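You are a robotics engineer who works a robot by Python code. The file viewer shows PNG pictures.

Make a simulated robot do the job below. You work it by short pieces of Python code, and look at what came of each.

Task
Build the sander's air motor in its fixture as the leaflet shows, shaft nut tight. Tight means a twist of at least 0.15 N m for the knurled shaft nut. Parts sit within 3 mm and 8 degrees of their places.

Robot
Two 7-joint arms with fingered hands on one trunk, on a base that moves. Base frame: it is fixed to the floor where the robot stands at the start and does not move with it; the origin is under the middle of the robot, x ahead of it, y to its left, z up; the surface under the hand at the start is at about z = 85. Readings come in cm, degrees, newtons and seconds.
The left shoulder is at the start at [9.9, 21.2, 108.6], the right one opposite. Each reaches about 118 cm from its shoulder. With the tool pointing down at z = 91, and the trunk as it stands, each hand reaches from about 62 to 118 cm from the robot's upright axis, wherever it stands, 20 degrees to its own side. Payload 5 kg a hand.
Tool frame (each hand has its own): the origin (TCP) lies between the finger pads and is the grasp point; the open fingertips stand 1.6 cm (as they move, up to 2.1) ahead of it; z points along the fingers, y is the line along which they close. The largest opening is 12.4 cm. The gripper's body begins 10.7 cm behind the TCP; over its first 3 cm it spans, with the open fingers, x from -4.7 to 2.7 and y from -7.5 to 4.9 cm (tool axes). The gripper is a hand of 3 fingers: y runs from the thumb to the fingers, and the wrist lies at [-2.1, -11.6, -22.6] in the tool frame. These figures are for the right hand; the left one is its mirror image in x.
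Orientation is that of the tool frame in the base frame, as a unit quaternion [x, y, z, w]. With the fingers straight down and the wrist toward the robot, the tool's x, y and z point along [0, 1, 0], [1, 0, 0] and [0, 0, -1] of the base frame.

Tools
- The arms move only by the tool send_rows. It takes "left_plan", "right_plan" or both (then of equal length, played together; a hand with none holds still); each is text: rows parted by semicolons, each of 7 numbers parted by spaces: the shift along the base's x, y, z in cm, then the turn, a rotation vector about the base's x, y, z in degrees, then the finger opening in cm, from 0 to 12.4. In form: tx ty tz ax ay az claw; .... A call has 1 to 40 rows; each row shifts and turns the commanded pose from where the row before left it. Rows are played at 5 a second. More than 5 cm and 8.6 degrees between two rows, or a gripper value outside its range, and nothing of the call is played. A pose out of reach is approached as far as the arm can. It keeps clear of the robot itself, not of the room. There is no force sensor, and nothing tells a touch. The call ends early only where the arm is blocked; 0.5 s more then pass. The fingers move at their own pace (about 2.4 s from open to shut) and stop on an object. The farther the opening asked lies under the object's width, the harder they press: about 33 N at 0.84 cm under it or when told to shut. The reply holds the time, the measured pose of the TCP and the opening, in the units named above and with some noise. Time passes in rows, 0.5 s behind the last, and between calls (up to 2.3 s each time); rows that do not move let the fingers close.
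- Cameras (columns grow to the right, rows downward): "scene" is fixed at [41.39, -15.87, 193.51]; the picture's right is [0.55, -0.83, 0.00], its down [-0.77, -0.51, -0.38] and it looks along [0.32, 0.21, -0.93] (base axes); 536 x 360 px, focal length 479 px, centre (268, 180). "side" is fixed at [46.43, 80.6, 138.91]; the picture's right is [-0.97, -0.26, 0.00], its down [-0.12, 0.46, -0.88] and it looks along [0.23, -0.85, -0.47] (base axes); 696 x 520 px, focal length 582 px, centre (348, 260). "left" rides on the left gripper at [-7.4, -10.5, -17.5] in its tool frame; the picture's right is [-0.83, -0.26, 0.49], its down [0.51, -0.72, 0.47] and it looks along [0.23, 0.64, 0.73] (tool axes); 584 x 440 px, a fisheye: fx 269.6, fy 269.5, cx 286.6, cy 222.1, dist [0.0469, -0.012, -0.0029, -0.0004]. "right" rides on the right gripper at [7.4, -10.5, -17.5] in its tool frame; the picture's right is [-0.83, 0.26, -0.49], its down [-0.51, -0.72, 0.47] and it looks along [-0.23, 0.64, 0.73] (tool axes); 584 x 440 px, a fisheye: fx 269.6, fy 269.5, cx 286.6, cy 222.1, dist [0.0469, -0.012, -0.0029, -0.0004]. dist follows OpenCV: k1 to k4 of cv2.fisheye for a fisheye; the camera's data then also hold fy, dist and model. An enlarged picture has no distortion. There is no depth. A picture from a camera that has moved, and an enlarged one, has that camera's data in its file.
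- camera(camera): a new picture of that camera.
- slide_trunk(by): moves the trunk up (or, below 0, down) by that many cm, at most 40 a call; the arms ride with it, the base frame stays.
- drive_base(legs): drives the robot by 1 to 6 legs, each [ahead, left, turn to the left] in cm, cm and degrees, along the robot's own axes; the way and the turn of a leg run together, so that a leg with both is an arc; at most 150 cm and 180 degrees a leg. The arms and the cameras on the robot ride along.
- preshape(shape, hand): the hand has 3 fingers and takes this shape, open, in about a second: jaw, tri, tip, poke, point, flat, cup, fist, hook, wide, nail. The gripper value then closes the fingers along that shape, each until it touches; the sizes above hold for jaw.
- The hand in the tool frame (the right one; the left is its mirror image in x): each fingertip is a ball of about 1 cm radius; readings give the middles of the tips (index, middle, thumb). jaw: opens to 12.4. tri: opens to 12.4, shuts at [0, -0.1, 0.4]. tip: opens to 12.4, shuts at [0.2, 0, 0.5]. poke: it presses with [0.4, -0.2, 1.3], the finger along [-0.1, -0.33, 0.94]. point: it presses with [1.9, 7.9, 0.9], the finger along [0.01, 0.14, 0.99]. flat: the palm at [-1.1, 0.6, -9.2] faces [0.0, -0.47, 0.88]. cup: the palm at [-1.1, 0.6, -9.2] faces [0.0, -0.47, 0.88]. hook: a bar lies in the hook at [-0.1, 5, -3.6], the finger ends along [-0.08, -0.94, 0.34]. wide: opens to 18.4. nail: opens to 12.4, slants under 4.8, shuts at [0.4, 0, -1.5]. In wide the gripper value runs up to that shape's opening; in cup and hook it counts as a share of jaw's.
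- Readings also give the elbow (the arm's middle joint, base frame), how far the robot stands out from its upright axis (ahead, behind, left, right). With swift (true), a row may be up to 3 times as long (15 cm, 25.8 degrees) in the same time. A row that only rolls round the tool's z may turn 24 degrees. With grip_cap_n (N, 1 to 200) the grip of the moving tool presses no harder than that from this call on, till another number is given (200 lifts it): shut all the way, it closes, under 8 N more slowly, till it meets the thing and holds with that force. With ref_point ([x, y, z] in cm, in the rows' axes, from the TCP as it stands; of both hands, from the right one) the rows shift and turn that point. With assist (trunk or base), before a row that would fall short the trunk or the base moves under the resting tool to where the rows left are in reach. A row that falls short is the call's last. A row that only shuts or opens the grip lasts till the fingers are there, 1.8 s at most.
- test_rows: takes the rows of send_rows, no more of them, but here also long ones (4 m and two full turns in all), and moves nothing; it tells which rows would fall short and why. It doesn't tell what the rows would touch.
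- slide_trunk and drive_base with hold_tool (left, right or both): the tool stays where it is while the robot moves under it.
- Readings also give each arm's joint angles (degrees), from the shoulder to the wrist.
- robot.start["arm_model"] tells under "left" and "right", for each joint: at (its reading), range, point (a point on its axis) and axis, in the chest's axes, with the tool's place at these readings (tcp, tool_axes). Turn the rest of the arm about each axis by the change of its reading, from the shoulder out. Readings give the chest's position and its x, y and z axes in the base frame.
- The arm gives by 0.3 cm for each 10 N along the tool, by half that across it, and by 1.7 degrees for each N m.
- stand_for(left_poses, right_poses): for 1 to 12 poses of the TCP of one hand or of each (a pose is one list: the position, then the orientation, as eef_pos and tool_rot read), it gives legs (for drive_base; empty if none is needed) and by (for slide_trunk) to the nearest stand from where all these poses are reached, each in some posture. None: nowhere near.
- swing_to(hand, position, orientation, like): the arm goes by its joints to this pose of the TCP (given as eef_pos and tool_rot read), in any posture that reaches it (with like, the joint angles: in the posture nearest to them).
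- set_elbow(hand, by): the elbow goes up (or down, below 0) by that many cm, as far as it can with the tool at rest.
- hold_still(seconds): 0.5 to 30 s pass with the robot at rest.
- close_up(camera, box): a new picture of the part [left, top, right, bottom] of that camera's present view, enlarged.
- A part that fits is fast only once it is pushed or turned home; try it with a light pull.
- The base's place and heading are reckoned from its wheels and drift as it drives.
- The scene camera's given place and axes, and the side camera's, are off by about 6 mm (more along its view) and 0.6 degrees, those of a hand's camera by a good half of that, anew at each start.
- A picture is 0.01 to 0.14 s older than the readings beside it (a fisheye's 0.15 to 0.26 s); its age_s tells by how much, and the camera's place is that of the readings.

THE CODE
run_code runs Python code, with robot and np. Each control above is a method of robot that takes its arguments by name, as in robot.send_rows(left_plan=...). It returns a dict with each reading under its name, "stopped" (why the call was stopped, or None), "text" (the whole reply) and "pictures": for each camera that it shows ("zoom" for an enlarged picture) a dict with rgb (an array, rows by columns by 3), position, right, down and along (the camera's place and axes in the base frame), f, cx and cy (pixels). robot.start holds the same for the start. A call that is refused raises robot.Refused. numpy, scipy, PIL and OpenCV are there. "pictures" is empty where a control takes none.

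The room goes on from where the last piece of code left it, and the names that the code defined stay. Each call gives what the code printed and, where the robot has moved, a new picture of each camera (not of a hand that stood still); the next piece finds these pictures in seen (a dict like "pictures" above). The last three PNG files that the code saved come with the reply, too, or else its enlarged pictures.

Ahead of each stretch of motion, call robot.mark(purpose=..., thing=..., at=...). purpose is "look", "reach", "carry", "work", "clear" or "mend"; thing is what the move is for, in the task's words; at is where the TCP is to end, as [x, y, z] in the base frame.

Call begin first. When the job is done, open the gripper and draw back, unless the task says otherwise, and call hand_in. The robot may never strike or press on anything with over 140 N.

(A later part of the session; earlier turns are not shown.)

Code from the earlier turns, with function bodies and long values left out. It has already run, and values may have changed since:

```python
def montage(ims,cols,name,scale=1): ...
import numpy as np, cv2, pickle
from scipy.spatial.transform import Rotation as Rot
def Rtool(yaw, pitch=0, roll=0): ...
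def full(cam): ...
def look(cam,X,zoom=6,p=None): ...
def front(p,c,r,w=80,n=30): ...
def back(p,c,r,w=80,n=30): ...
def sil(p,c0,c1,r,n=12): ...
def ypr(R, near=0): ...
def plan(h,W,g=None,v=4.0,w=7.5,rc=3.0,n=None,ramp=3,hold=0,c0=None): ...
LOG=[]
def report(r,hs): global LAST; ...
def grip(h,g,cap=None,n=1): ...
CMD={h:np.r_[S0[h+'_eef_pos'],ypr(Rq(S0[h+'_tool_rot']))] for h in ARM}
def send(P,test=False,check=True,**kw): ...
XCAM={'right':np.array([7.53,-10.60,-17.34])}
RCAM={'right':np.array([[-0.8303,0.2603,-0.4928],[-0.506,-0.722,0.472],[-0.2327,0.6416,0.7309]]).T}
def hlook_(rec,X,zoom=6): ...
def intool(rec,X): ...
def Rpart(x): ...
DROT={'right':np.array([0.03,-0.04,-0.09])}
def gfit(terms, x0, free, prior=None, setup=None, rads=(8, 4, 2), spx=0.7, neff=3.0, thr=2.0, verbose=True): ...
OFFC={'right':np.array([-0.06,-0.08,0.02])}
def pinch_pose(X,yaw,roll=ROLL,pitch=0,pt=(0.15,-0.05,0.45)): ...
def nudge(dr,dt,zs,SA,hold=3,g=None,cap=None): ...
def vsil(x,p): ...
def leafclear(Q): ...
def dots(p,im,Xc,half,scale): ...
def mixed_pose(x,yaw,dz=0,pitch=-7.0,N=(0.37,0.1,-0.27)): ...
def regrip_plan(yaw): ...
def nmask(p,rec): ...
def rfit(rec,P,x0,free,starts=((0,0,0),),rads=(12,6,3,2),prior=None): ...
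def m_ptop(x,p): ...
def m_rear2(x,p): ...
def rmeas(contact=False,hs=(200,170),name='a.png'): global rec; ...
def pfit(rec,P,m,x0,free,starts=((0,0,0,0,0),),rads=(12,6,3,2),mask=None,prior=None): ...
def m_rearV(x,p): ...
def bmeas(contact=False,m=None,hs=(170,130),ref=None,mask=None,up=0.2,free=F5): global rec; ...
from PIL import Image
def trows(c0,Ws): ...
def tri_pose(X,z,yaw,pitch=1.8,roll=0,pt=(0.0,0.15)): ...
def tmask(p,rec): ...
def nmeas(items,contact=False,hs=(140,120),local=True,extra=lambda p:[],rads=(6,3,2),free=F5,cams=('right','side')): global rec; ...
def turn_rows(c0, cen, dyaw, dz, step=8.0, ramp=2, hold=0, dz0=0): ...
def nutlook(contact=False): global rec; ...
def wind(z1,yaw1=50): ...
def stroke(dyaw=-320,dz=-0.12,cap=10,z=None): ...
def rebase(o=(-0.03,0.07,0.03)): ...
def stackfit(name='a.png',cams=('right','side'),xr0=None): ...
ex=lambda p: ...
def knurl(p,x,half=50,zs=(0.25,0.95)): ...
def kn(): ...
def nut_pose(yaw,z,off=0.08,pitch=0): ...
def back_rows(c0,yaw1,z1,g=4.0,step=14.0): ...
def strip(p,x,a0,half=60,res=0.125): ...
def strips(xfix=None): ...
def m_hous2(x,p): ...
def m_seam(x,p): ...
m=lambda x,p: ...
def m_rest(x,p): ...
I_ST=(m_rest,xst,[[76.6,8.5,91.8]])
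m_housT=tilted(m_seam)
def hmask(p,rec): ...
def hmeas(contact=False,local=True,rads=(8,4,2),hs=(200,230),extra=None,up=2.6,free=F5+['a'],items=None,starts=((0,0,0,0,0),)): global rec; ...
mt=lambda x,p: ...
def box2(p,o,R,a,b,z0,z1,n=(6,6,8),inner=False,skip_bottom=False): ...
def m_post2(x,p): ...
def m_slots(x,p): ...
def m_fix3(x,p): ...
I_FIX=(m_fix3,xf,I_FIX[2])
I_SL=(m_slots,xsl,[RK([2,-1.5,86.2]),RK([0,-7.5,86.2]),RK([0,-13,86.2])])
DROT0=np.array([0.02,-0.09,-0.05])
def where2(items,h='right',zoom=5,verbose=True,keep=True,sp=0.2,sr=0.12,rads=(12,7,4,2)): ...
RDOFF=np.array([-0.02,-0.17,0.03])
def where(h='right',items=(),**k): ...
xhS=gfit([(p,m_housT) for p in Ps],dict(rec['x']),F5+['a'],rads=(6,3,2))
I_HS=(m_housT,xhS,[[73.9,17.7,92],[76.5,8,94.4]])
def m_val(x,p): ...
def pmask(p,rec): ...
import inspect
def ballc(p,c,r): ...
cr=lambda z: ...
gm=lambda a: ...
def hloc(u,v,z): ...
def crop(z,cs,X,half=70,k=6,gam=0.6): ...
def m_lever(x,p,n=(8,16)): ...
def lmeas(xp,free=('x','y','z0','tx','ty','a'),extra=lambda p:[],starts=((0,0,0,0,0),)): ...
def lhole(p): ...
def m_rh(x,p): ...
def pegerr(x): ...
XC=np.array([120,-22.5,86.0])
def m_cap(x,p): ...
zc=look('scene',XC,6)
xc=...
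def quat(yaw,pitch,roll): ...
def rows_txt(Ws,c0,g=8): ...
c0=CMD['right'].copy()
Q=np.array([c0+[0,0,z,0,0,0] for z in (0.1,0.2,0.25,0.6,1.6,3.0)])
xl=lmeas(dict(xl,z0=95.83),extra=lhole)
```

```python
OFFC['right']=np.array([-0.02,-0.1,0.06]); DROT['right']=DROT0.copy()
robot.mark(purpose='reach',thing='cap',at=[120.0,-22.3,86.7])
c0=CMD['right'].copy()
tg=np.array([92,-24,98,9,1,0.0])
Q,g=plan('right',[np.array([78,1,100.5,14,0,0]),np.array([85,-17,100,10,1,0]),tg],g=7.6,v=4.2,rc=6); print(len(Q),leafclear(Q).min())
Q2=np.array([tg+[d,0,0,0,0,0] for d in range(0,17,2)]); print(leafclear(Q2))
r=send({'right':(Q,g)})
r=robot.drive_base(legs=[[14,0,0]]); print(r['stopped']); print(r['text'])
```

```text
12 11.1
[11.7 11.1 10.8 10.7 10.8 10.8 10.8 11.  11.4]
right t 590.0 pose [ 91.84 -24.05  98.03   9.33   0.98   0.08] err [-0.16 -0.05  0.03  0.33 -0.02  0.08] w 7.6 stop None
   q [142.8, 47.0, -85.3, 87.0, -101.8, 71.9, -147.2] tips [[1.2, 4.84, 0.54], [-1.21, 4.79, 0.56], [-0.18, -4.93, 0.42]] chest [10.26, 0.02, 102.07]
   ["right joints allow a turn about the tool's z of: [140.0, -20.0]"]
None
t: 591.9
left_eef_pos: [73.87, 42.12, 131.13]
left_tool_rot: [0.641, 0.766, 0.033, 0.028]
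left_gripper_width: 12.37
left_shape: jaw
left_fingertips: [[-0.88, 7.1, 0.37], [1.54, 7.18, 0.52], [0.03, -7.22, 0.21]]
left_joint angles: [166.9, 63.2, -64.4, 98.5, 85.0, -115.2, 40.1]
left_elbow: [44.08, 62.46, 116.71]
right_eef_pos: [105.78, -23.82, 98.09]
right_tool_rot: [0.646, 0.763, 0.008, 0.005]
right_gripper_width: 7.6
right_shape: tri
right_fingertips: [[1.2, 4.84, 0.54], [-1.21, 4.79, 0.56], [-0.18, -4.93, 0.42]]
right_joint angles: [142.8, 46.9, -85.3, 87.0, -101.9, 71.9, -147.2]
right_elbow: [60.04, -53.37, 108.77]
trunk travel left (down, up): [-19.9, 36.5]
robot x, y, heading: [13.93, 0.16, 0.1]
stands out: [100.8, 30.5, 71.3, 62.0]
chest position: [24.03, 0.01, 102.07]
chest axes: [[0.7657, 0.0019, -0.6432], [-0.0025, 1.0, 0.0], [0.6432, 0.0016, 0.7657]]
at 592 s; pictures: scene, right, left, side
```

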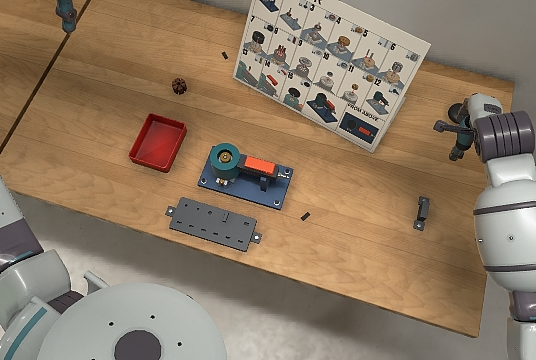

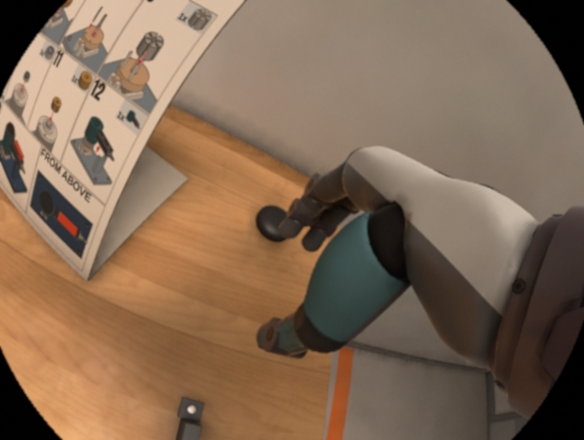

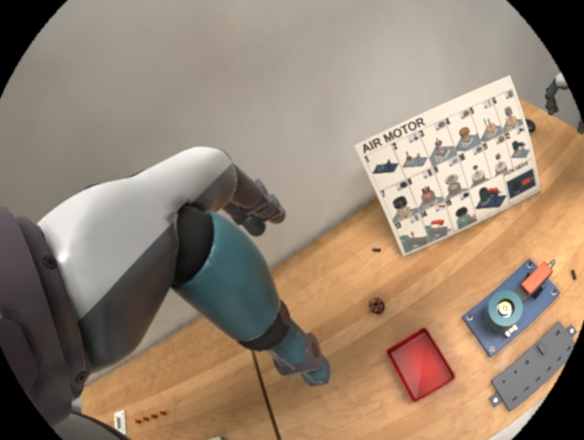

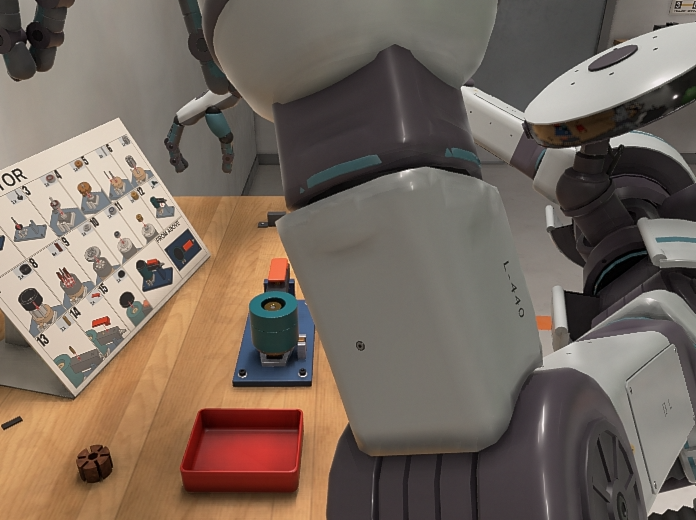

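```python
if LAST['t']<591: LAST=r; LOG.append(r)
print(LAST['t'])
CMD['right'][:3]+=[13.92,0.2,0]; CMD['left'][:3]+=[13.85,0.1,0]; CMD['right'][3]+=0.1
print(CMD, RDOFF, DROT0)
def rec0(h='right',dp=(0,0,0)):
    DROT[h]=DROT0.copy(); pf=full(h); R=Rot.from_rotvec(np.radians(DROT0)).as_matrix()@pf['R']; RT=R@RCAM[h].T
    p=0.5*(CMD[h][:3]+OFFC[h]+np.array(LAST[h+'_eef_pos'])+RDOFF)+dp; t=p+RT@XCAM[h]; pf['R'],pf['t']=R,t
    return dict(cam=h,R=R,t=t,p=p,RT=RT,v=np.r_[p,ypr(RT,CMD[h][3])],pf=pf,r=LAST)
rec=rec0(); print(rec['v'])
XC=np.array([xc['x'],xc['y'],85.8])
zh=hlook_(rec,XC,6); zl=look('left',XC,6)
xc.update(h0=0.5,h1=1.3,r=2.9)
montage([crop(zh,m_cap(xc,zh),XC,half=160,k=3,gam=0.5),crop(zl,[],XC,half=160,k=3,gam=0.5)],2,'a.png')
```

```text
591.9
{'left': array([ 73.85,  42.1 , 131.  ,  10.  ,   5.  ,   0.  ]), 'right': array([105.92, -23.8 ,  98.  ,   9.1 ,   1.  ,   0.  ])} [-0.02 -0.17  0.03] [ 0.02 -0.09 -0.05]
[105.83  -23.945  98.09    9.533   1.02    0.149]
at 592 s; pictures: a.png
```

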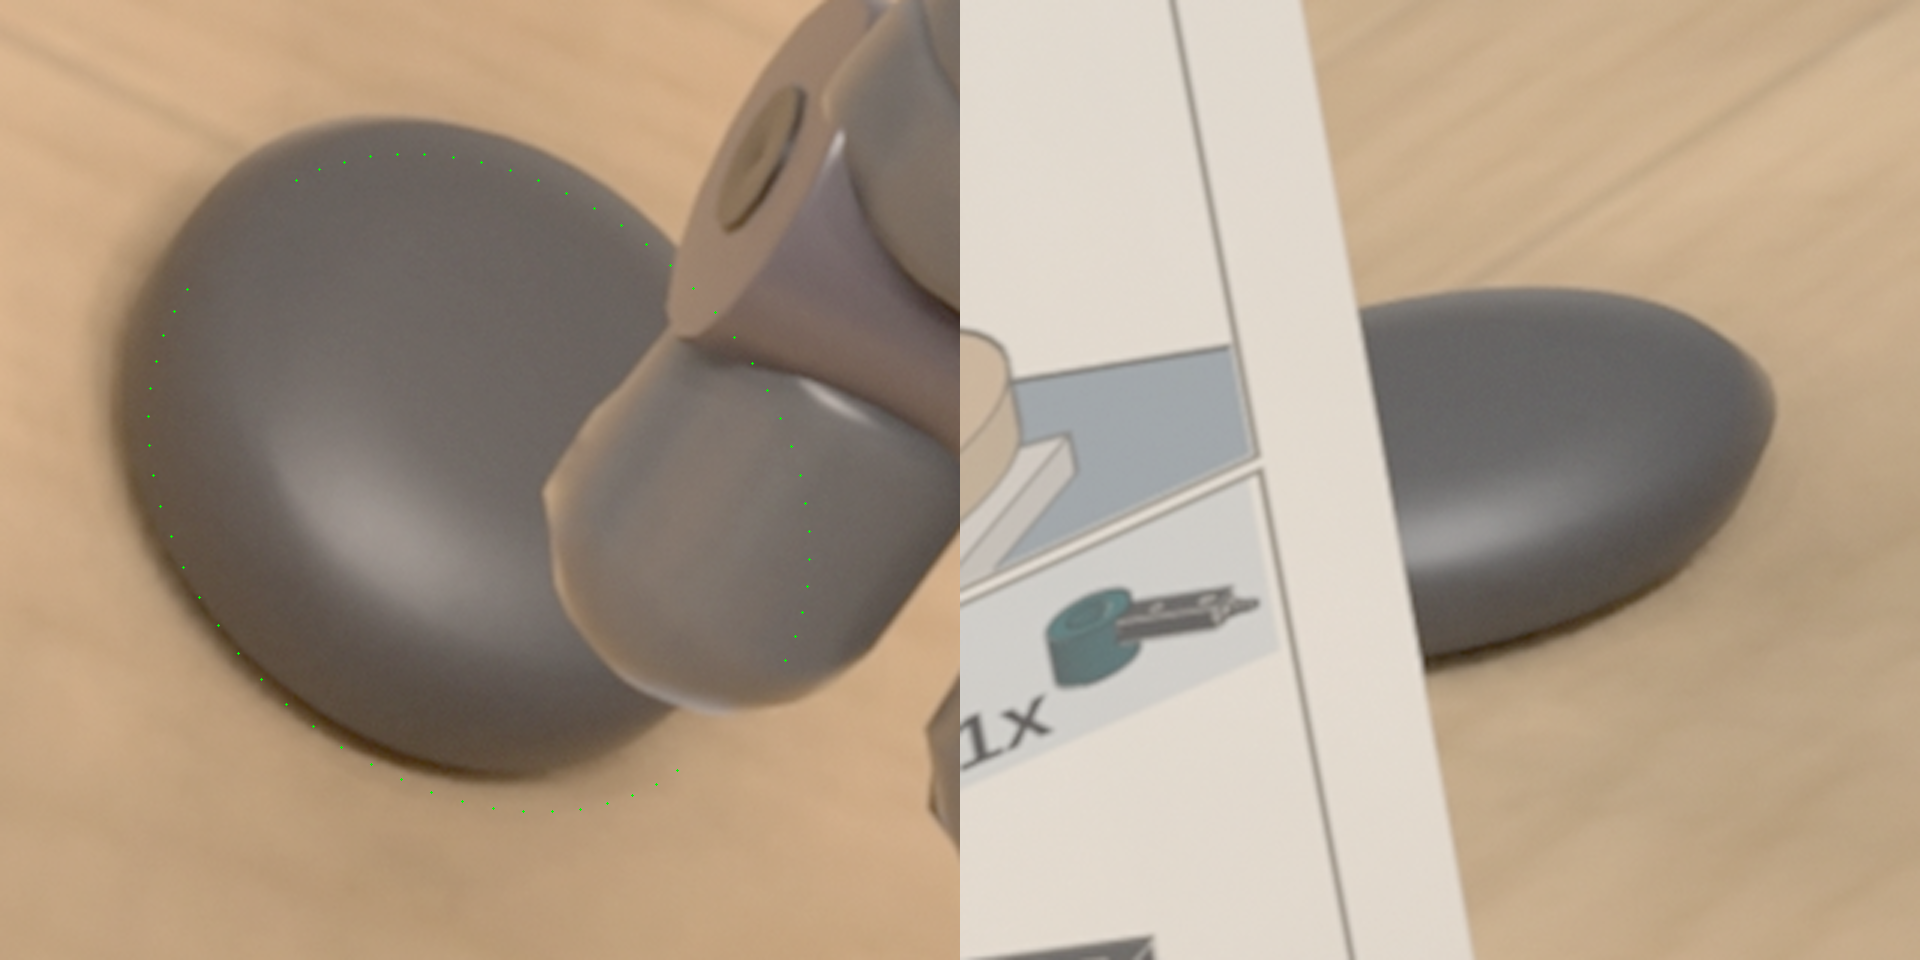

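```python
tmask(zh,rec)
y=gfit([(zh,m_cap)],dict(xc,h0=0.35,h1=1.2,y=xc['y']+0.4),['x','y','r','h1'],rads=(12,6,3,2)); print(y)
y2=gfit([(zh,m_cap)],dict(xc,h0=0.35,h1=1.2,r=2.95,y=xc['y']+0.4),['x','y'],rads=(12,6,3,2)); print(y2)
Image.fromarray(crop(zh,m_cap(y,zh),XC,half=160,k=3,gam=0.5)).save('b.png')
xc=y
rebase((0,-0.1,0.06))
tg=tri_pose([xc['x'],xc['y']],88.3,9,1.0,0,pt=(0,0.1)); tg[:3]-=[0,-0.1,0.06]; print(tg)
Q,g=plan('right',[tg+[-3,-0.3,4,0,0,0],tg+[0,0,1.2,0,0,0],tg],g=7.8,v=3.0,rc=3,hold=4); print(len(Q),leafclear(Q).min())
r=send({'right':(Q,g)})
rec=rec0(); print(rec['v'])
XC=np.array([xc['x'],xc['y'],85.8]); zh=hlook_(rec,XC,4); tmask(zh,rec)
y=gfit([(zh,m_cap)],xc,['x','y','r','h1'],rads=(16,8,4,2)); print(y, intool(rec,[y['x'],y['y'],84.99]))
Image.fromarray(crop(zh,m_cap(y,zh),XC,half=230,k=2,gam=0.5)).save('a.png')
```

```text
x=120.025(0.032) y=-21.875(0.014) r=2.834(0.023) h1=1.582(0.063) | [(46, 0.58)]
{'x': 120.02484288521306, 'y': -21.87516297832792, 'z0': 84.99, 'h0': 0.35, 'h1': 1.5818750581973586, 'r': 2.8336233487370523}
x=120.165(0.012) y=-21.907(0.012) | [(36, 0.57)]
{'x': 120.16487783520692, 'y': -21.90726366006636, 'z0': 84.99, 'h0': 0.35, 'h1': 1.2, 'r': 2.95}
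[119.926 -21.791  88.24    9.      1.      0.   ]
13 4.9
right t 594.6 pose [120.15 -21.73  88.26   9.49   1.07   0.16] err [0.22 0.06 0.02 0.49 0.07 0.16] w 7.84 stop None
   q [134.6, 31.7, -85.4, 59.4, -102.9, 62.0, -159.2] tips [[1.25, 4.89, 0.49], [-1.18, 4.87, 0.49], [0.01, -4.95, 0.36]] chest [24.23, 0.02, 102.21]
   ["right joints allow a turn about the tool's z of: [90.0, 0.0]"]
[120.028 -21.895  88.295   9.506   1.045   0.068]
x=120.190(0.028) y=-21.921(0.025) r=2.840(0.030) h1=1.286(0.079) | [(43, 0.45)]
{'x': 120.19022476292062, 'y': -21.920823636507947, 'z0': 84.99, 'h0': 0.35, 'h1': 1.2864366747373344, 'r': 2.8401938844217742} [-0.056  0.095  3.307]
at 595 s; pictures: scene, right, side, b.png, a.png
```

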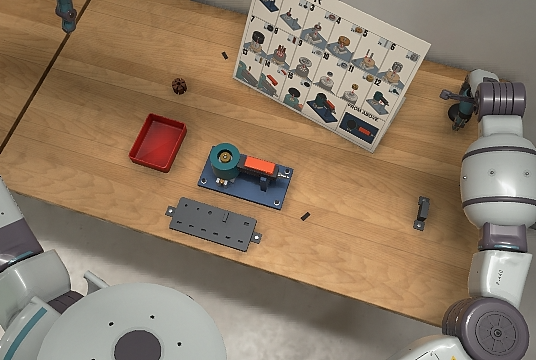

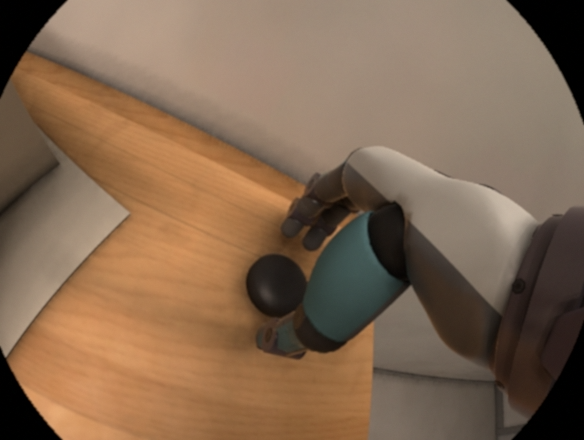

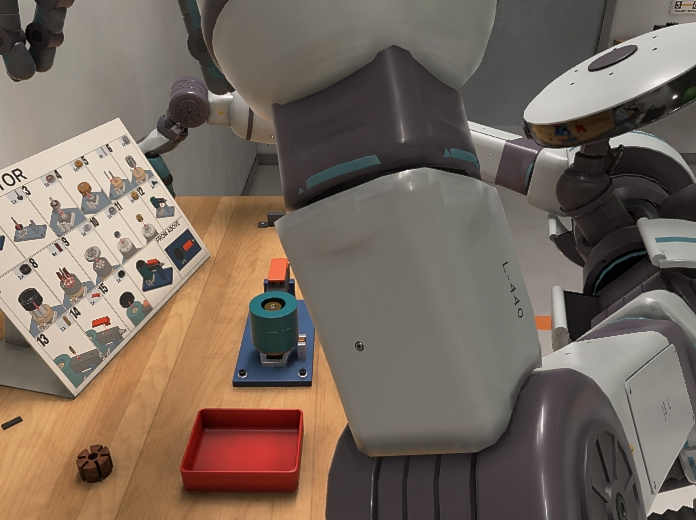

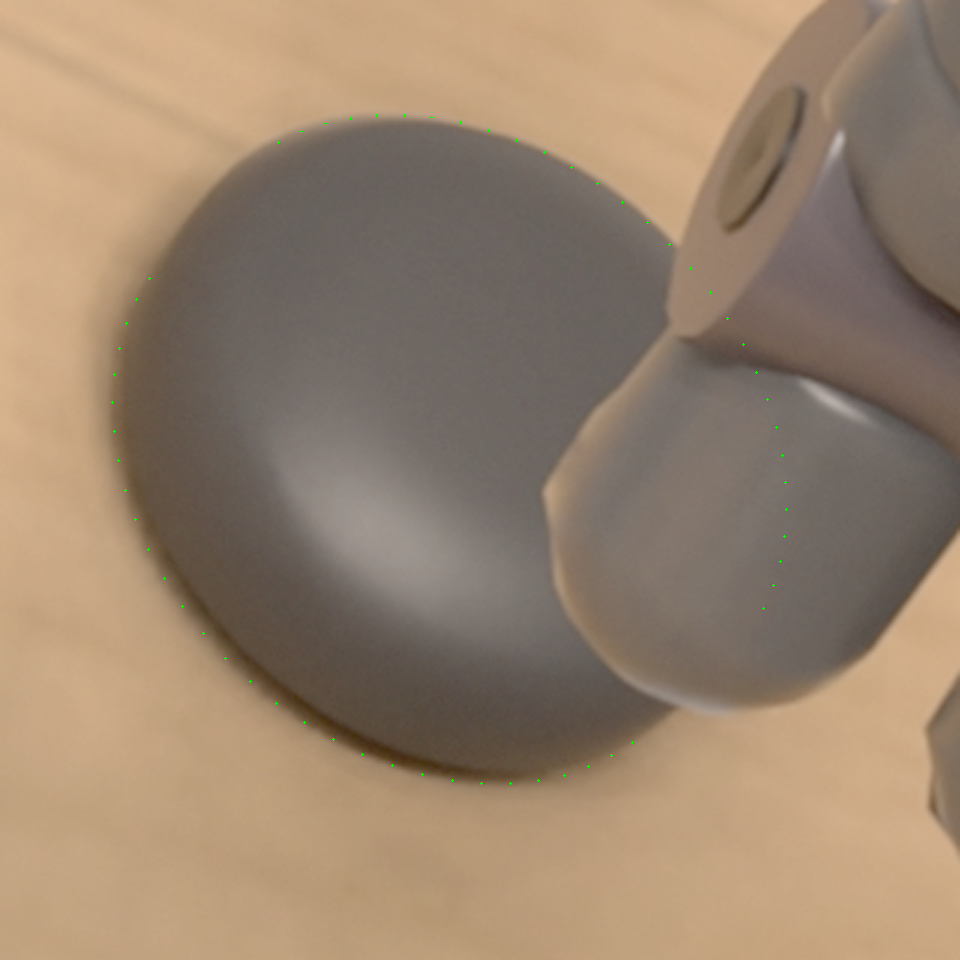

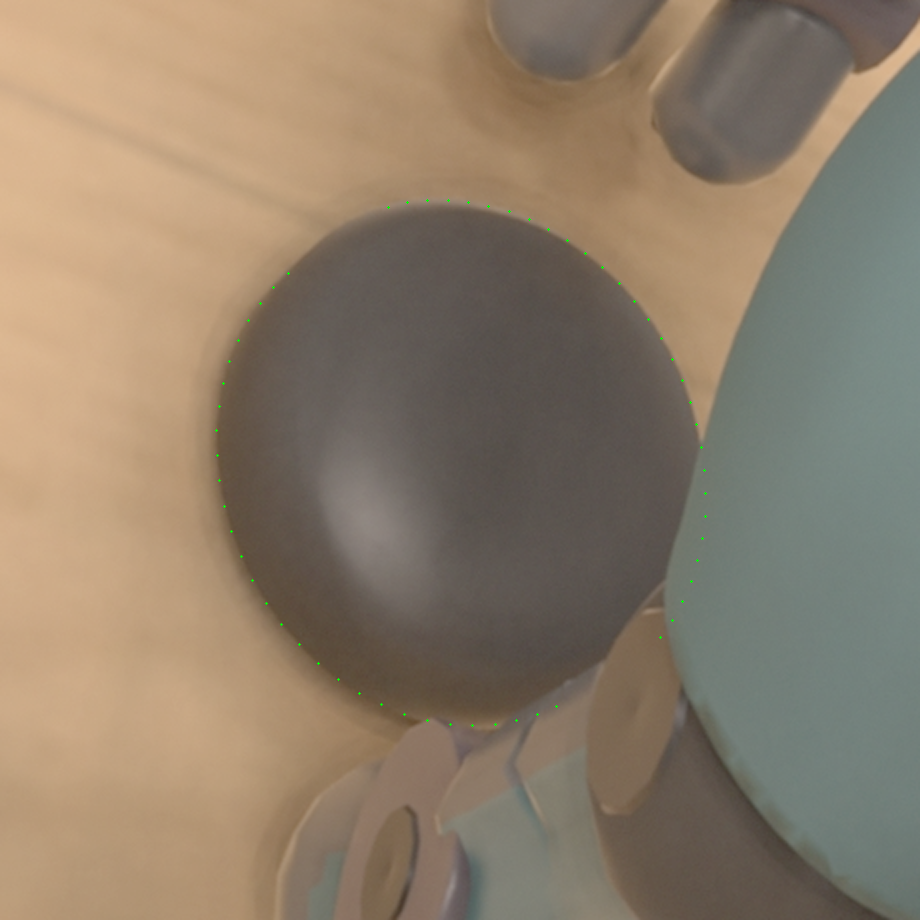

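```python
xc=y
dz=86.66-rec['p'][2]
Q=np.array([CMD['right']+[0,0,dz*s,0,-0.3*s,0] for s in (0.3,0.65,0.9,1,1)])
r=send({'right':(Q,np.array([7.6,7.3,7.0,6.7,6.5]))},grip_cap_n=10)
grip('right',0,10,3)
rec=rec0(); print(rec['v']); W=rec['p']+np.array(LAST['right_fingertips'])@rec['RT'].T; print(W)
XC=np.array([xc['x'],xc['y'],85.8]); zh=hlook_(rec,XC,4); tmask(zh,rec); zh0=zh
y=gfit([(zh,m_cap)],xc,['x','y'],rads=(16,8,4,2)); print(y, intool(rec,[y['x'],y['y'],84.99]))
montage([crop(zh,m_cap(y,zh),XC,half=230,k=2,gam=0.5),crop(look('scene',XC,6),[],XC,half=150,k=3,gam=0.5)],2,'a.png')
```

```text
right t 596.4 pose [120.08 -21.71  86.69   9.49   1.07   0.16] err [0.15 0.08 0.09 0.49 0.37 0.16] w 6.46 stop None
   q [133.6, 31.9, -85.6, 59.8, -103.4, 61.1, -158.7] tips [[1.28, 4.2, 0.41], [-1.21, 4.21, 0.53], [-0.08, -4.42, 0.45]] chest [24.22, 0.03, 102.22]
   ["right joints allow a turn about the tool's z of: [90.0, 0.0]"]
right t 598.1 pose [120.02 -21.63  86.71   9.49   0.82   0.09] err [0.09 0.16 0.11 0.49 0.12 0.09] w 4.66 stop None
   q [133.6, 31.8, -85.6, 59.6, -103.3, 61.3, -158.9] tips [[1.16, 3.13, 0.5], [-1.19, 3.08, 0.51], [0.0, -3.9, 0.41]] chest [24.21, 0.03, 102.21]
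   ["right joints allow a turn about the tool's z of: [90.0, 0.0]"]
[119.963 -21.845  86.703   9.482   0.746   0.069]
[[122.865 -20.184  86.245]
 [123.203 -22.51   86.231]
 [116.122 -22.486  86.242]]
x=119.637(0.011) y=-21.879(0.011) | [(24, 0.28)]
{'x': 119.63695136094111, 'y': -21.87853749218407, 'z0': 84.99, 'h0': 0.35, 'h1': 1.2864366747373344, 'r': 2.8401938844217742} [ 0.019 -0.349  1.708]
at 598 s; pictures: scene, right, side, a.png
```

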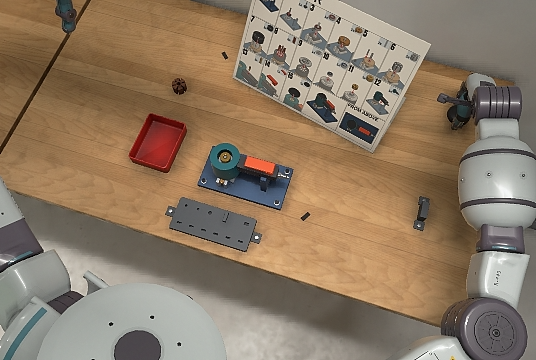

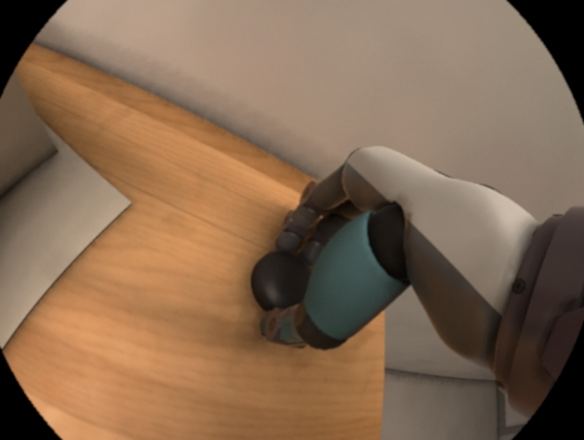

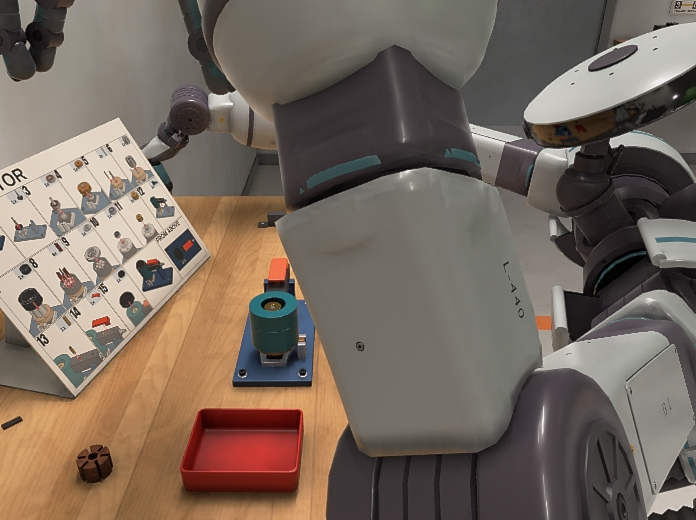

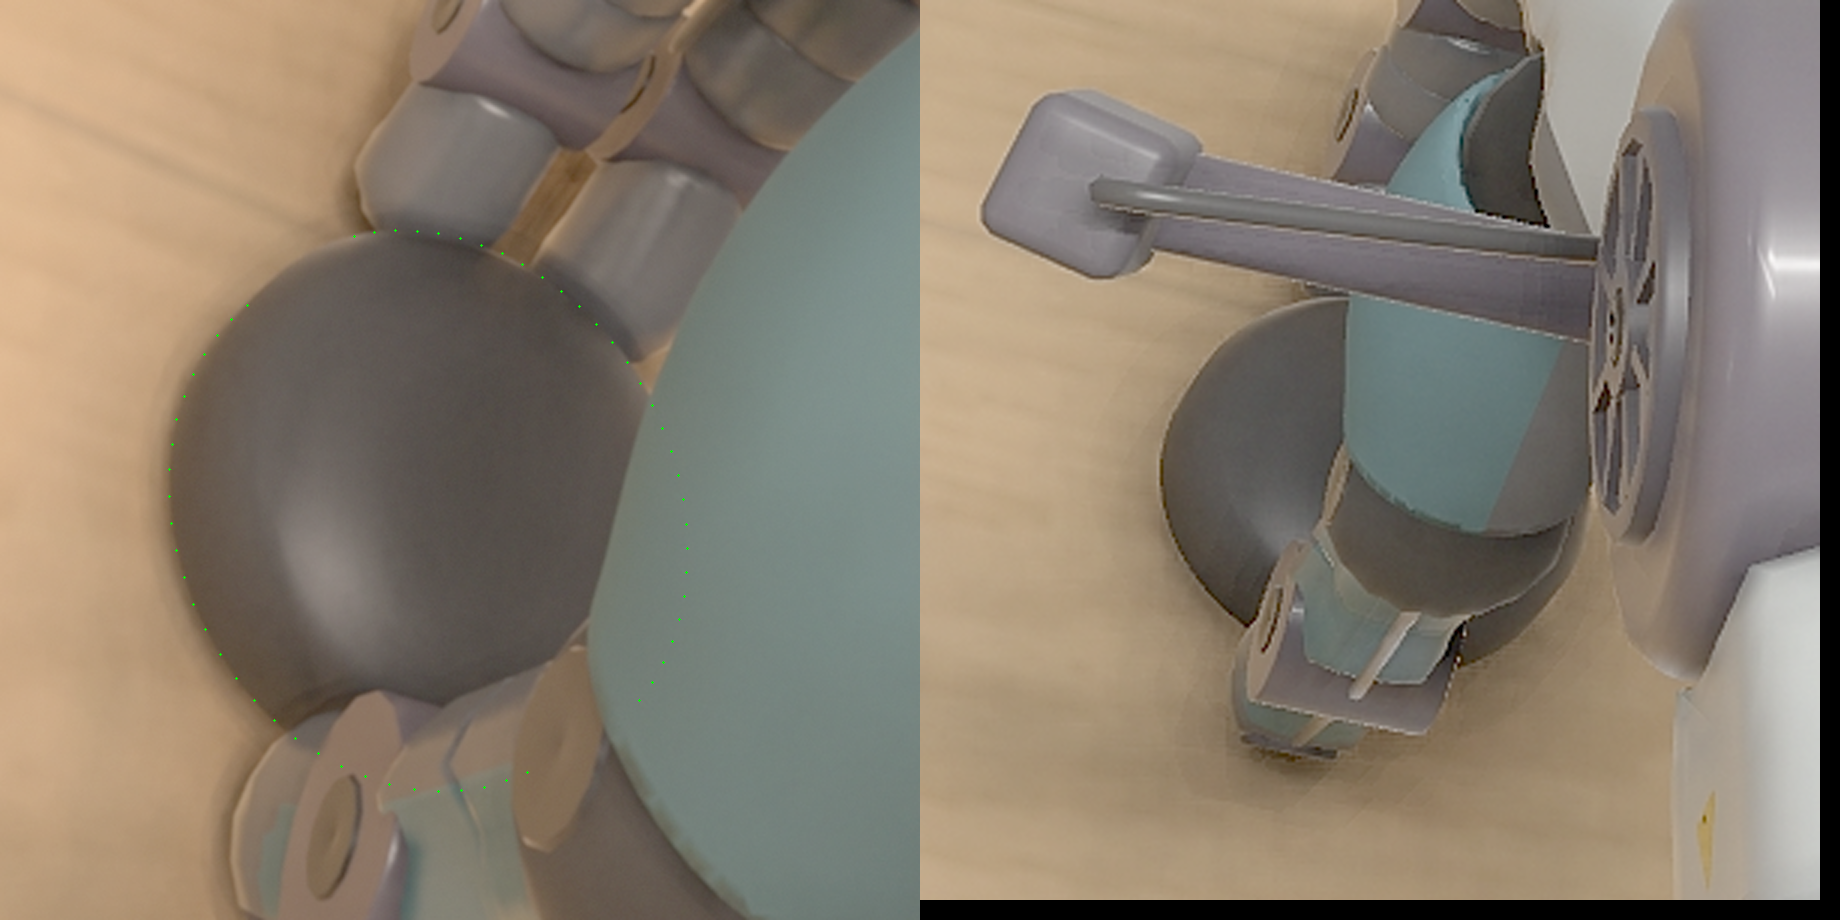

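```python
xc=y; PC0=intool(rec,[y['x'],y['y'],84.99])
robot.mark(purpose='carry',thing='cap',at=[73.9,17.7,96.3])
r=nudge(0,0,[0.3,0.9,1.6,2.0],0,hold=3)
rec=rec0(); print(rec['v'])
X=rec['p']+rec['RT']@PC0; xp=dict(xc,x=X[0],y=X[1],z0=X[2])
zh=hlook_(rec,X+[0,0,0.8],4); tmask(zh,rec)
y=gfit([(zh,m_cap)],xp,['x','y'],rads=(8,4,2)); print(y, intool(rec,[y['x'],y['y'],y['z0']]),PC0)
montage([crop(zh,m_cap(xp,zh),X+[0,0,0.8],half=230,k=2,gam=0.5),crop(look('scene',X,6),[],X,half=150,k=3,gam=0.5)],2,'a.png')
```

```text
right t 599.7 pose [120.15 -21.64  88.52   9.41   0.82   0.1 ] err [ 0.22  0.15 -0.08  0.41  0.12  0.1 ] w 4.72 stop None
   q [134.4, 31.5, -85.5, 58.9, -102.7, 62.0, -159.5] tips [[1.16, 3.13, 0.5], [-1.19, 3.08, 0.51], [0.0, -3.9, 0.41]] chest [24.02, 0.02, 102.68]
   ["right joints allow a turn about the tool's z of: [90.0, 0.0]"]
[120.028 -21.85   88.608   9.528   0.829   0.131]
x=119.687(0.014) y=-21.921(0.013) | [(24, 0.21)]
{'x': 119.68729409158854, 'y': -21.921410788153622, 'z0': np.float64(86.89455019476696), 'h0': 0.35, 'h1': 1.2864366747373344, 'r': 2.8401938844217742} [-0.018 -0.373  1.708] [ 0.019 -0.349  1.708]
at 600 s; pictures: scene, right, side, a.png
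```

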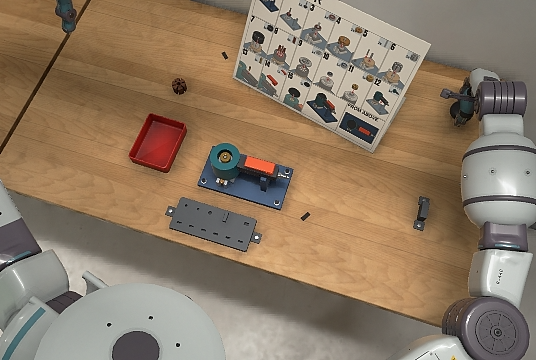

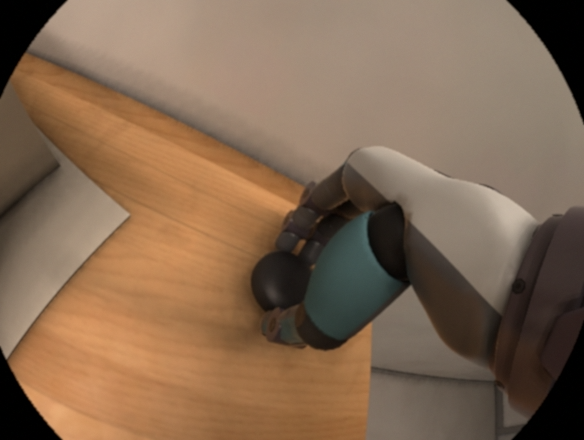

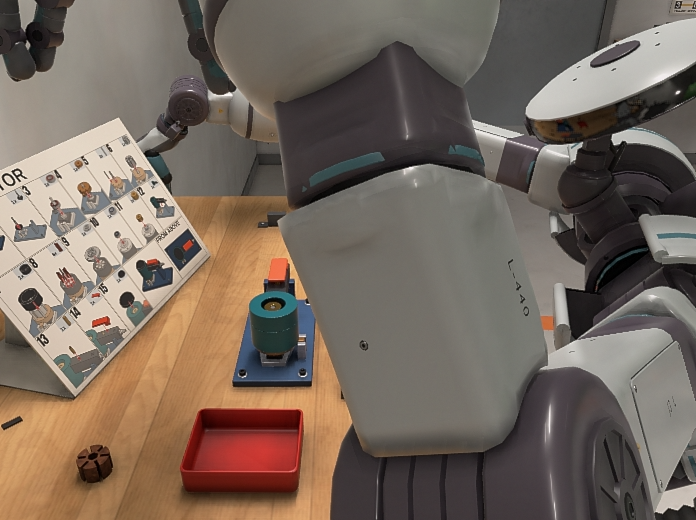

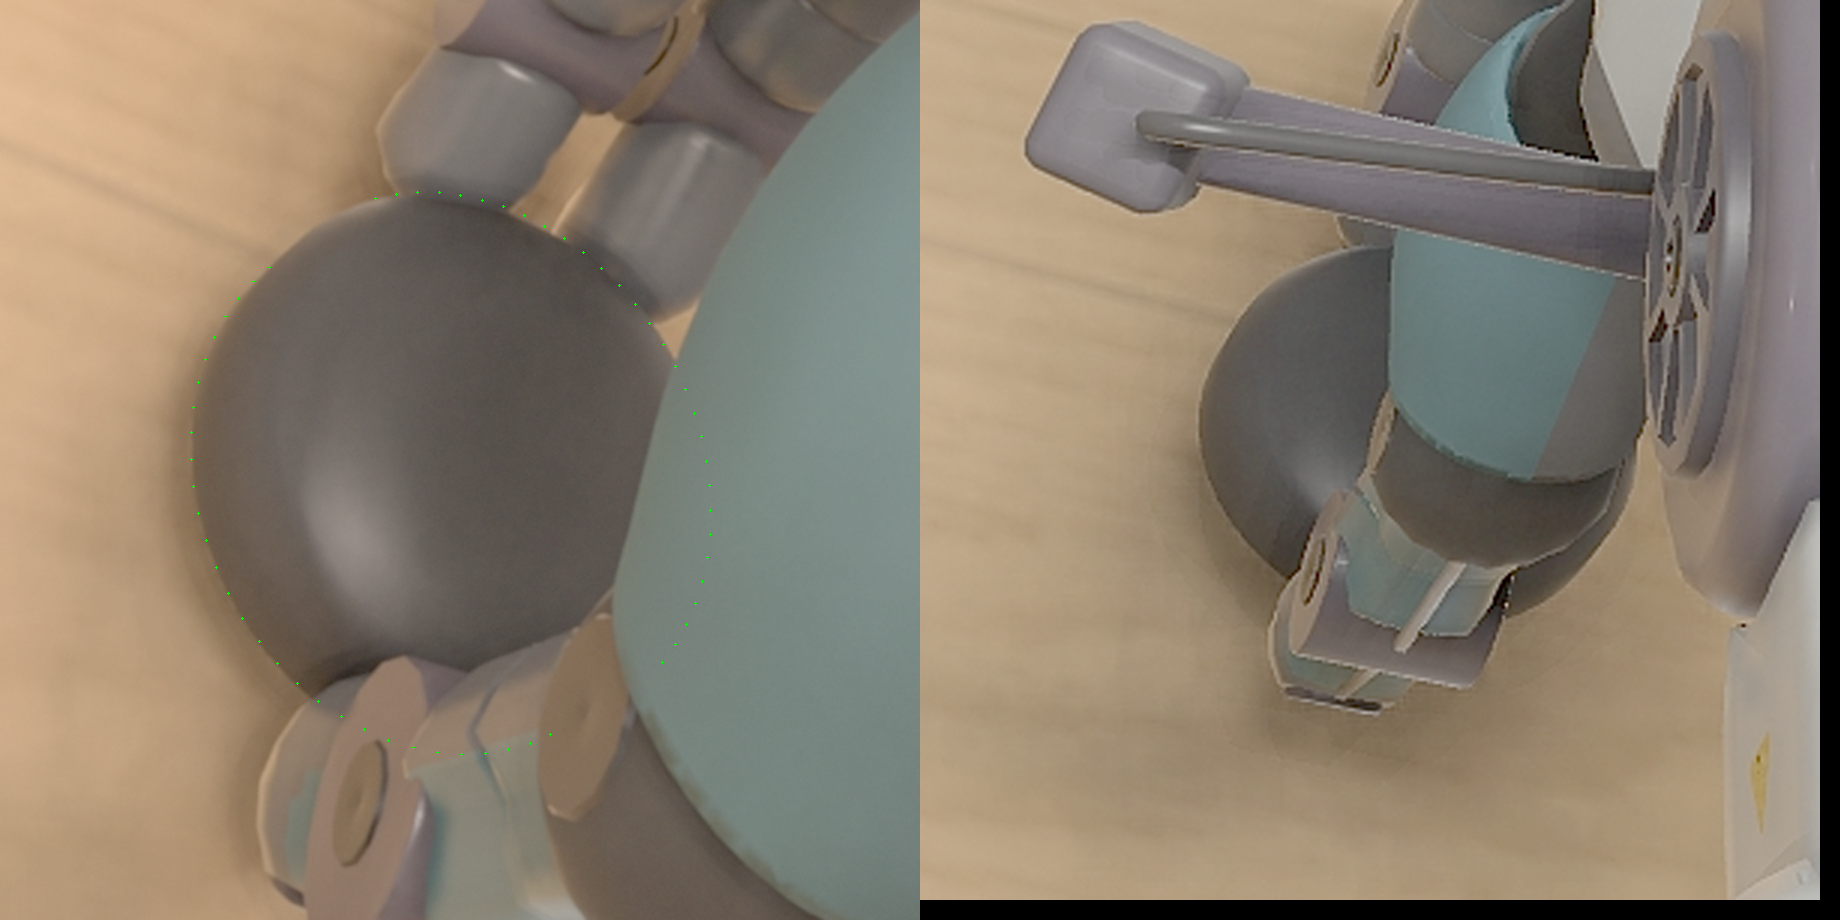

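```python
PC=intool(rec,[y['x'],y['y'],y['z0']])
c0=CMD['right'].copy()
tg=pinch_pose([xhS['x'],xhS['y']+0.25,95.8],16,0,0.8,PC); print(tg)
W=[c0+[-3,-0.4,5,0,0,0],np.array([94,-22.5,100,9,0.8,0]),np.array([80,0,101,13,0.8,0]),tg+[0.3,-1.5,2.8,0,0,0],tg]
Q,g=plan('right',W,v=3.6,rc=6,hold=4); print(len(Q),leafclear(Q).min()); print(Q[:,:3].round(1))
t=send({'right':(Q,g)},test=True)
```

```text
[74.198 18.062 97.513 16.     0.8    0.   ]
28 4.9
[[119.6 -21.8  89.1]
 [118.7 -22.   90.6]
 [116.7 -22.1  92.8]
 [113.5 -22.2  94.4]
 [110.1 -22.3  95.5]
 [106.7 -22.3  96.5]
 [103.3 -22.4  97.4]
 [ 99.9 -22.4  98.4]
 [ 96.5 -22.   99.3]
 [ 93.4 -20.3  99.9]
 [ 91.  -17.7 100.2]
 [ 89.1 -14.7 100.3]
 [ 87.3 -11.7 100.5]
 [ 85.4  -8.7 100.6]
 [ 83.5  -5.6 100.7]
 [ 81.7  -2.6 100.9]
 [ 80.1   0.6 100.9]
 [ 78.7   3.9 100.8]
 [ 77.6   7.3 100.7]
 [ 76.5  10.6 100.6]
 [ 75.4  14.  100.3]
 [ 74.5  16.7  99.4]
 [ 74.3  17.8  98. ]
 [ 74.2  18.1  97.5]
 [ 74.2  18.1  97.5]
 [ 74.2  18.1  97.5]
 [ 74.2  18.1  97.5]
 [ 74.2  18.1  97.5]]
28 rows: ok
at 600 s; pictures: scene, side
```

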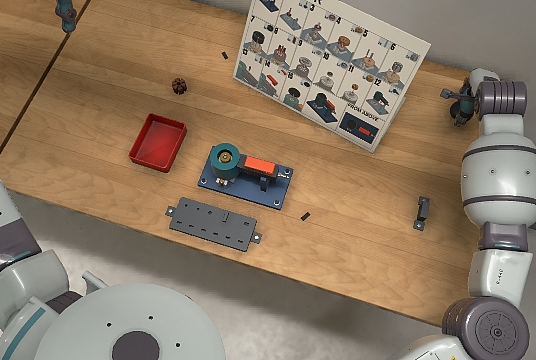

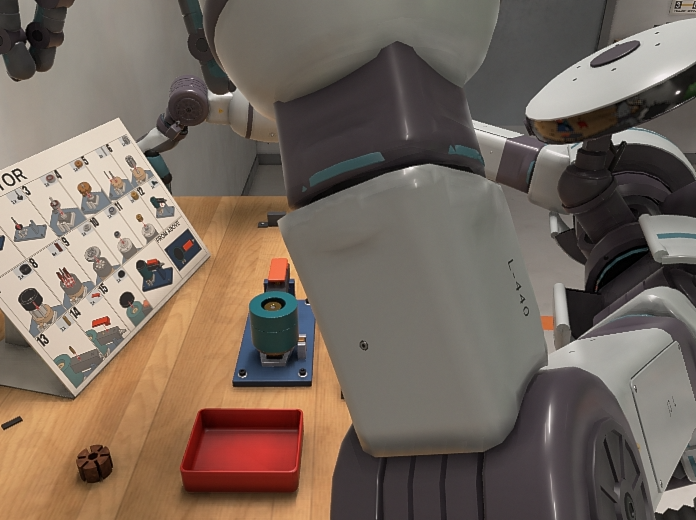

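```python
r=send({'right':(Q,g)})
rec=where2([I_FIX,I_SL,I_ST,I_HS],sp=0.4,sr=0.3,rads=(20,12,7,4,2))
X=rec['p']+rec['RT']@PC; xp=dict(xc,x=X[0],y=X[1],z0=X[2]); print(X)
zh=hlook_(rec,X,4); tmask(zh,rec); zs=look('side',X,6)
montage([crop(zh,m_cap(xp,zh)+m_housT(xhS,zh),X,half=230,k=2,gam=0.5),crop(zs,m_cap(xp,zs),X,half=230,k=2,gam=0.5)],2,'a.png')
```

```text
right t 605.4 pose [74.3  18.   97.43 16.26  1.05 -0.07] err [ 0.1  -0.06 -0.08  0.26  0.25 -0.07] w 4.67 stop None
   q [150.9, 16.3, -83.6, 117.3, -104.8, 88.8, -93.8] tips [[1.16, 3.13, 0.5], [-1.19, 3.08, 0.51], [0.0, -3.9, 0.41]] chest [24.36, 0.09, 101.56]
   ["right joints allow a turn about the tool's z of: [290.0, -60.0]"]
dx=0.192(0.010) dy=-0.090(0.007) dz=0.004(0.010) rx=-0.055(0.036) ry=-0.107(0.046) rz=-0.125(0.016) | [(24, 0.26), (56, 0.21), (40, 0.15), (100, 0.65), (88, 0.42)]
scores [1768, 1760, 2532, 448, 1732, 2535, 2542]
true [74.431 17.806 97.521 16.164  1.109 -0.   ] true-cmd [ 0.233 -0.255  0.008  0.164  0.309 -0.   ] true-read [ 0.131 -0.194  0.091]
[74.11  17.695 95.806]
at 605 s; pictures: scene, right, side, a.png
```

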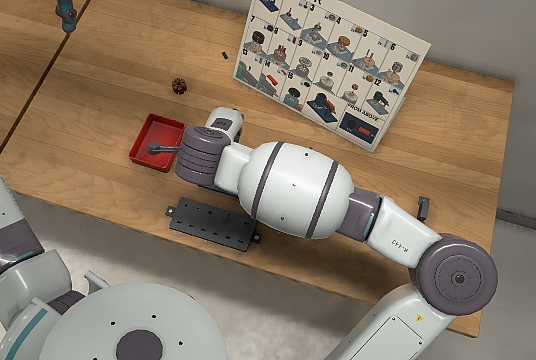

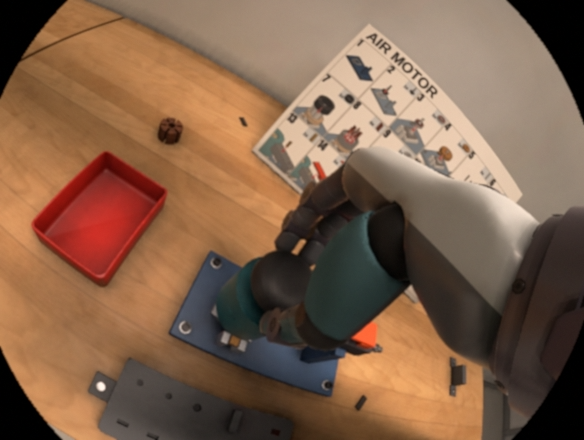

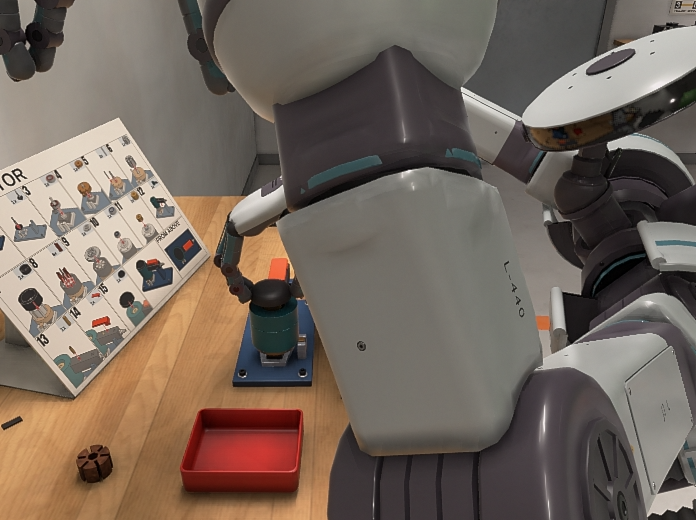

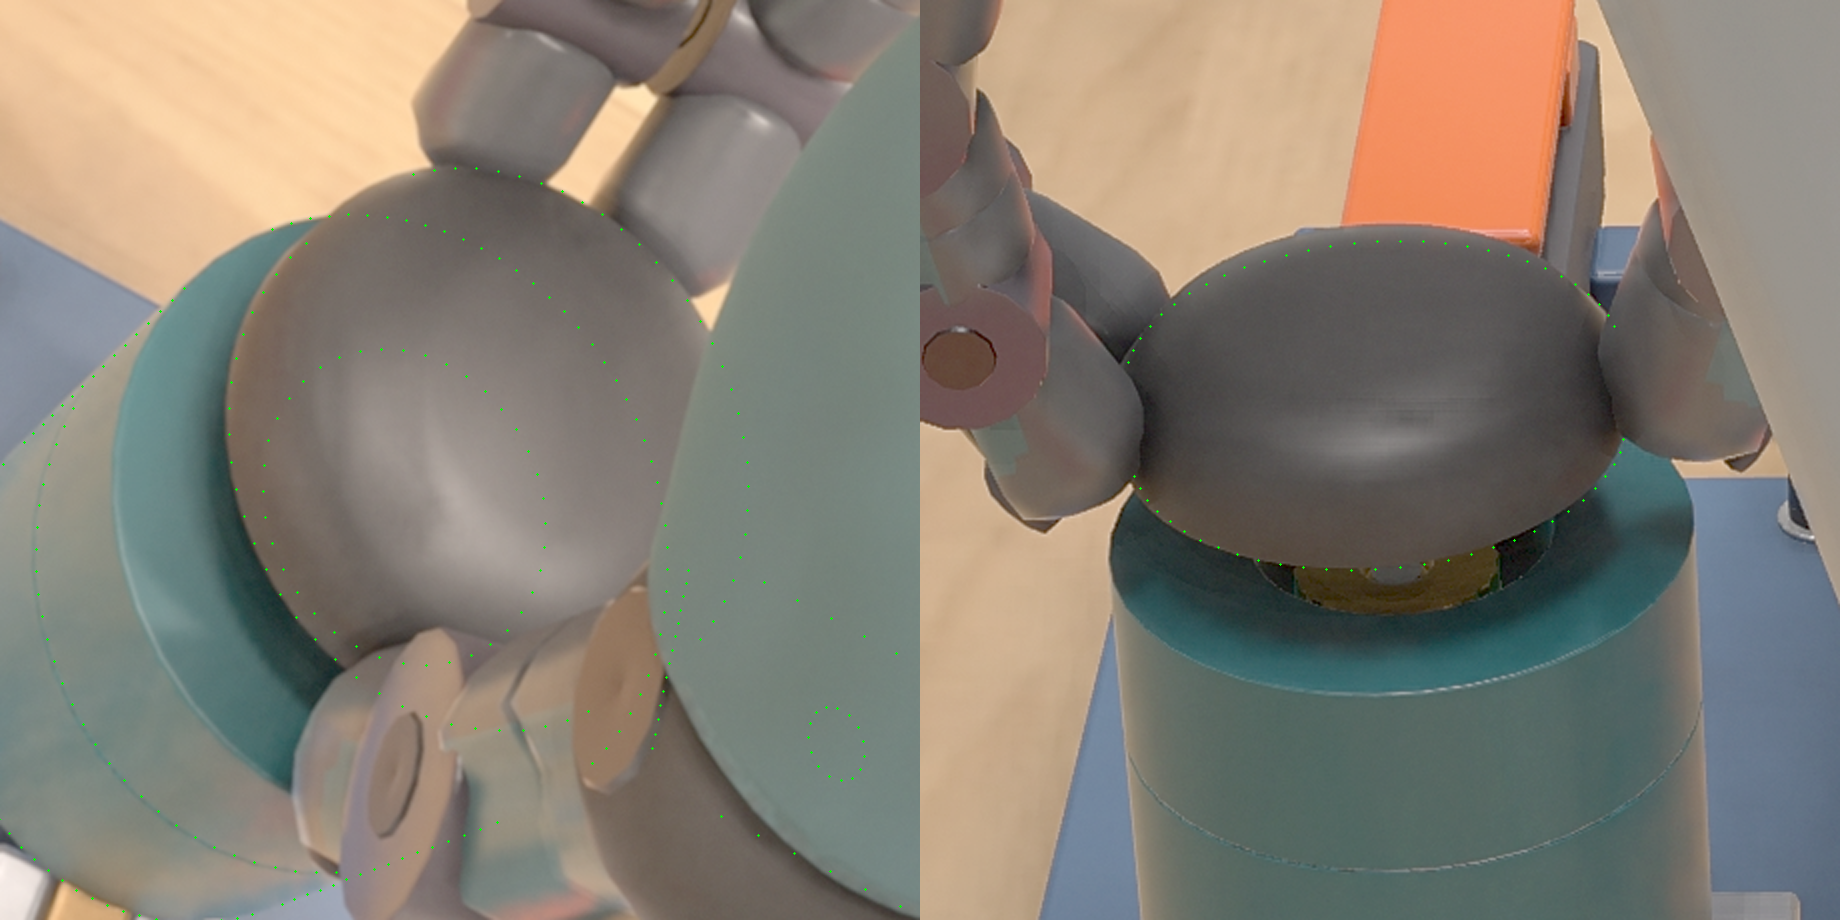

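```python
def m_cap2(x,p):
    R=Rpart(x); o=np.array([x['x'],x['y'],x['z0']]); c=(p['t']-o)@R; az=np.arctan2(c[1],c[0]); out=[]
    for a0,h,rho,sg in ((az,x['h0']+x['r0'],x['r0'],-1),(az+np.pi,x['h1']-x['r1'],x['r1'],1)):
        th=a0+np.radians(np.linspace(-84,84,41)); u=np.c_[np.cos(th),np.sin(th),0*th]; tn=np.c_[-np.sin(th),np.cos(th),0*th]
        S=(x['r']-rho)*u+[0,0,h]; n=np.cross(tn,S-c); n/=np.linalg.norm(n,axis=1)[:,None]; n*=np.sign(np.sum(n*(u+[0,0,sg]),1))[:,None]
        out.append(o+(S+rho*n)@R.T)
    return out
tmask(zs,rec)
x2=dict(xp,tx=0,ty=0,a=0,h0=0.35,r0=0.08,h1=1.6,r1=0.4,r=2.9)
pri=lambda y:np.array([y['tx']/1.0,y['ty']/1.0,(y['r0']-0.08)/0.1])
for fr in (['x','y','z0','r','h1','r1'],['x','y','z0','r','h1','r1','r0','tx','ty']):
    x3=gfit([(zh,m_cap2),(zs,m_cap2)],x2,fr,prior=pri,rads=(8,4,2)); print(x3['x']-xhS['x'],x3['y']-xhS['y'])
montage([crop(zh,m_cap2(x3,zh),X,half=230,k=2,gam=0.5),crop(zs,m_cap2(x3,zs),X,half=230,k=2,gam=0.5)],2,'a.png')
```

```text
x=74.133(0.014) y=17.715(0.023) z0=95.827(0.015) r=2.900(0.024) h1=1.943(0.056) r1=1.107(0.120) | [(32, 0.44), (67, 0.41)]
0.2655298853043746 0.01667543540115446
x=74.121(0.018) y=17.716(0.031) z0=95.833(0.055) r=2.895(0.031) h1=1.919(0.115) r1=1.044(0.124) r0=0.044(0.077) tx=0.072(0.772) ty=0.525(0.432) | [(32, 0.38), (66, 0.21)]
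0.25329858643489445 0.01704299060498471
at 605 s; pictures: a.png
```

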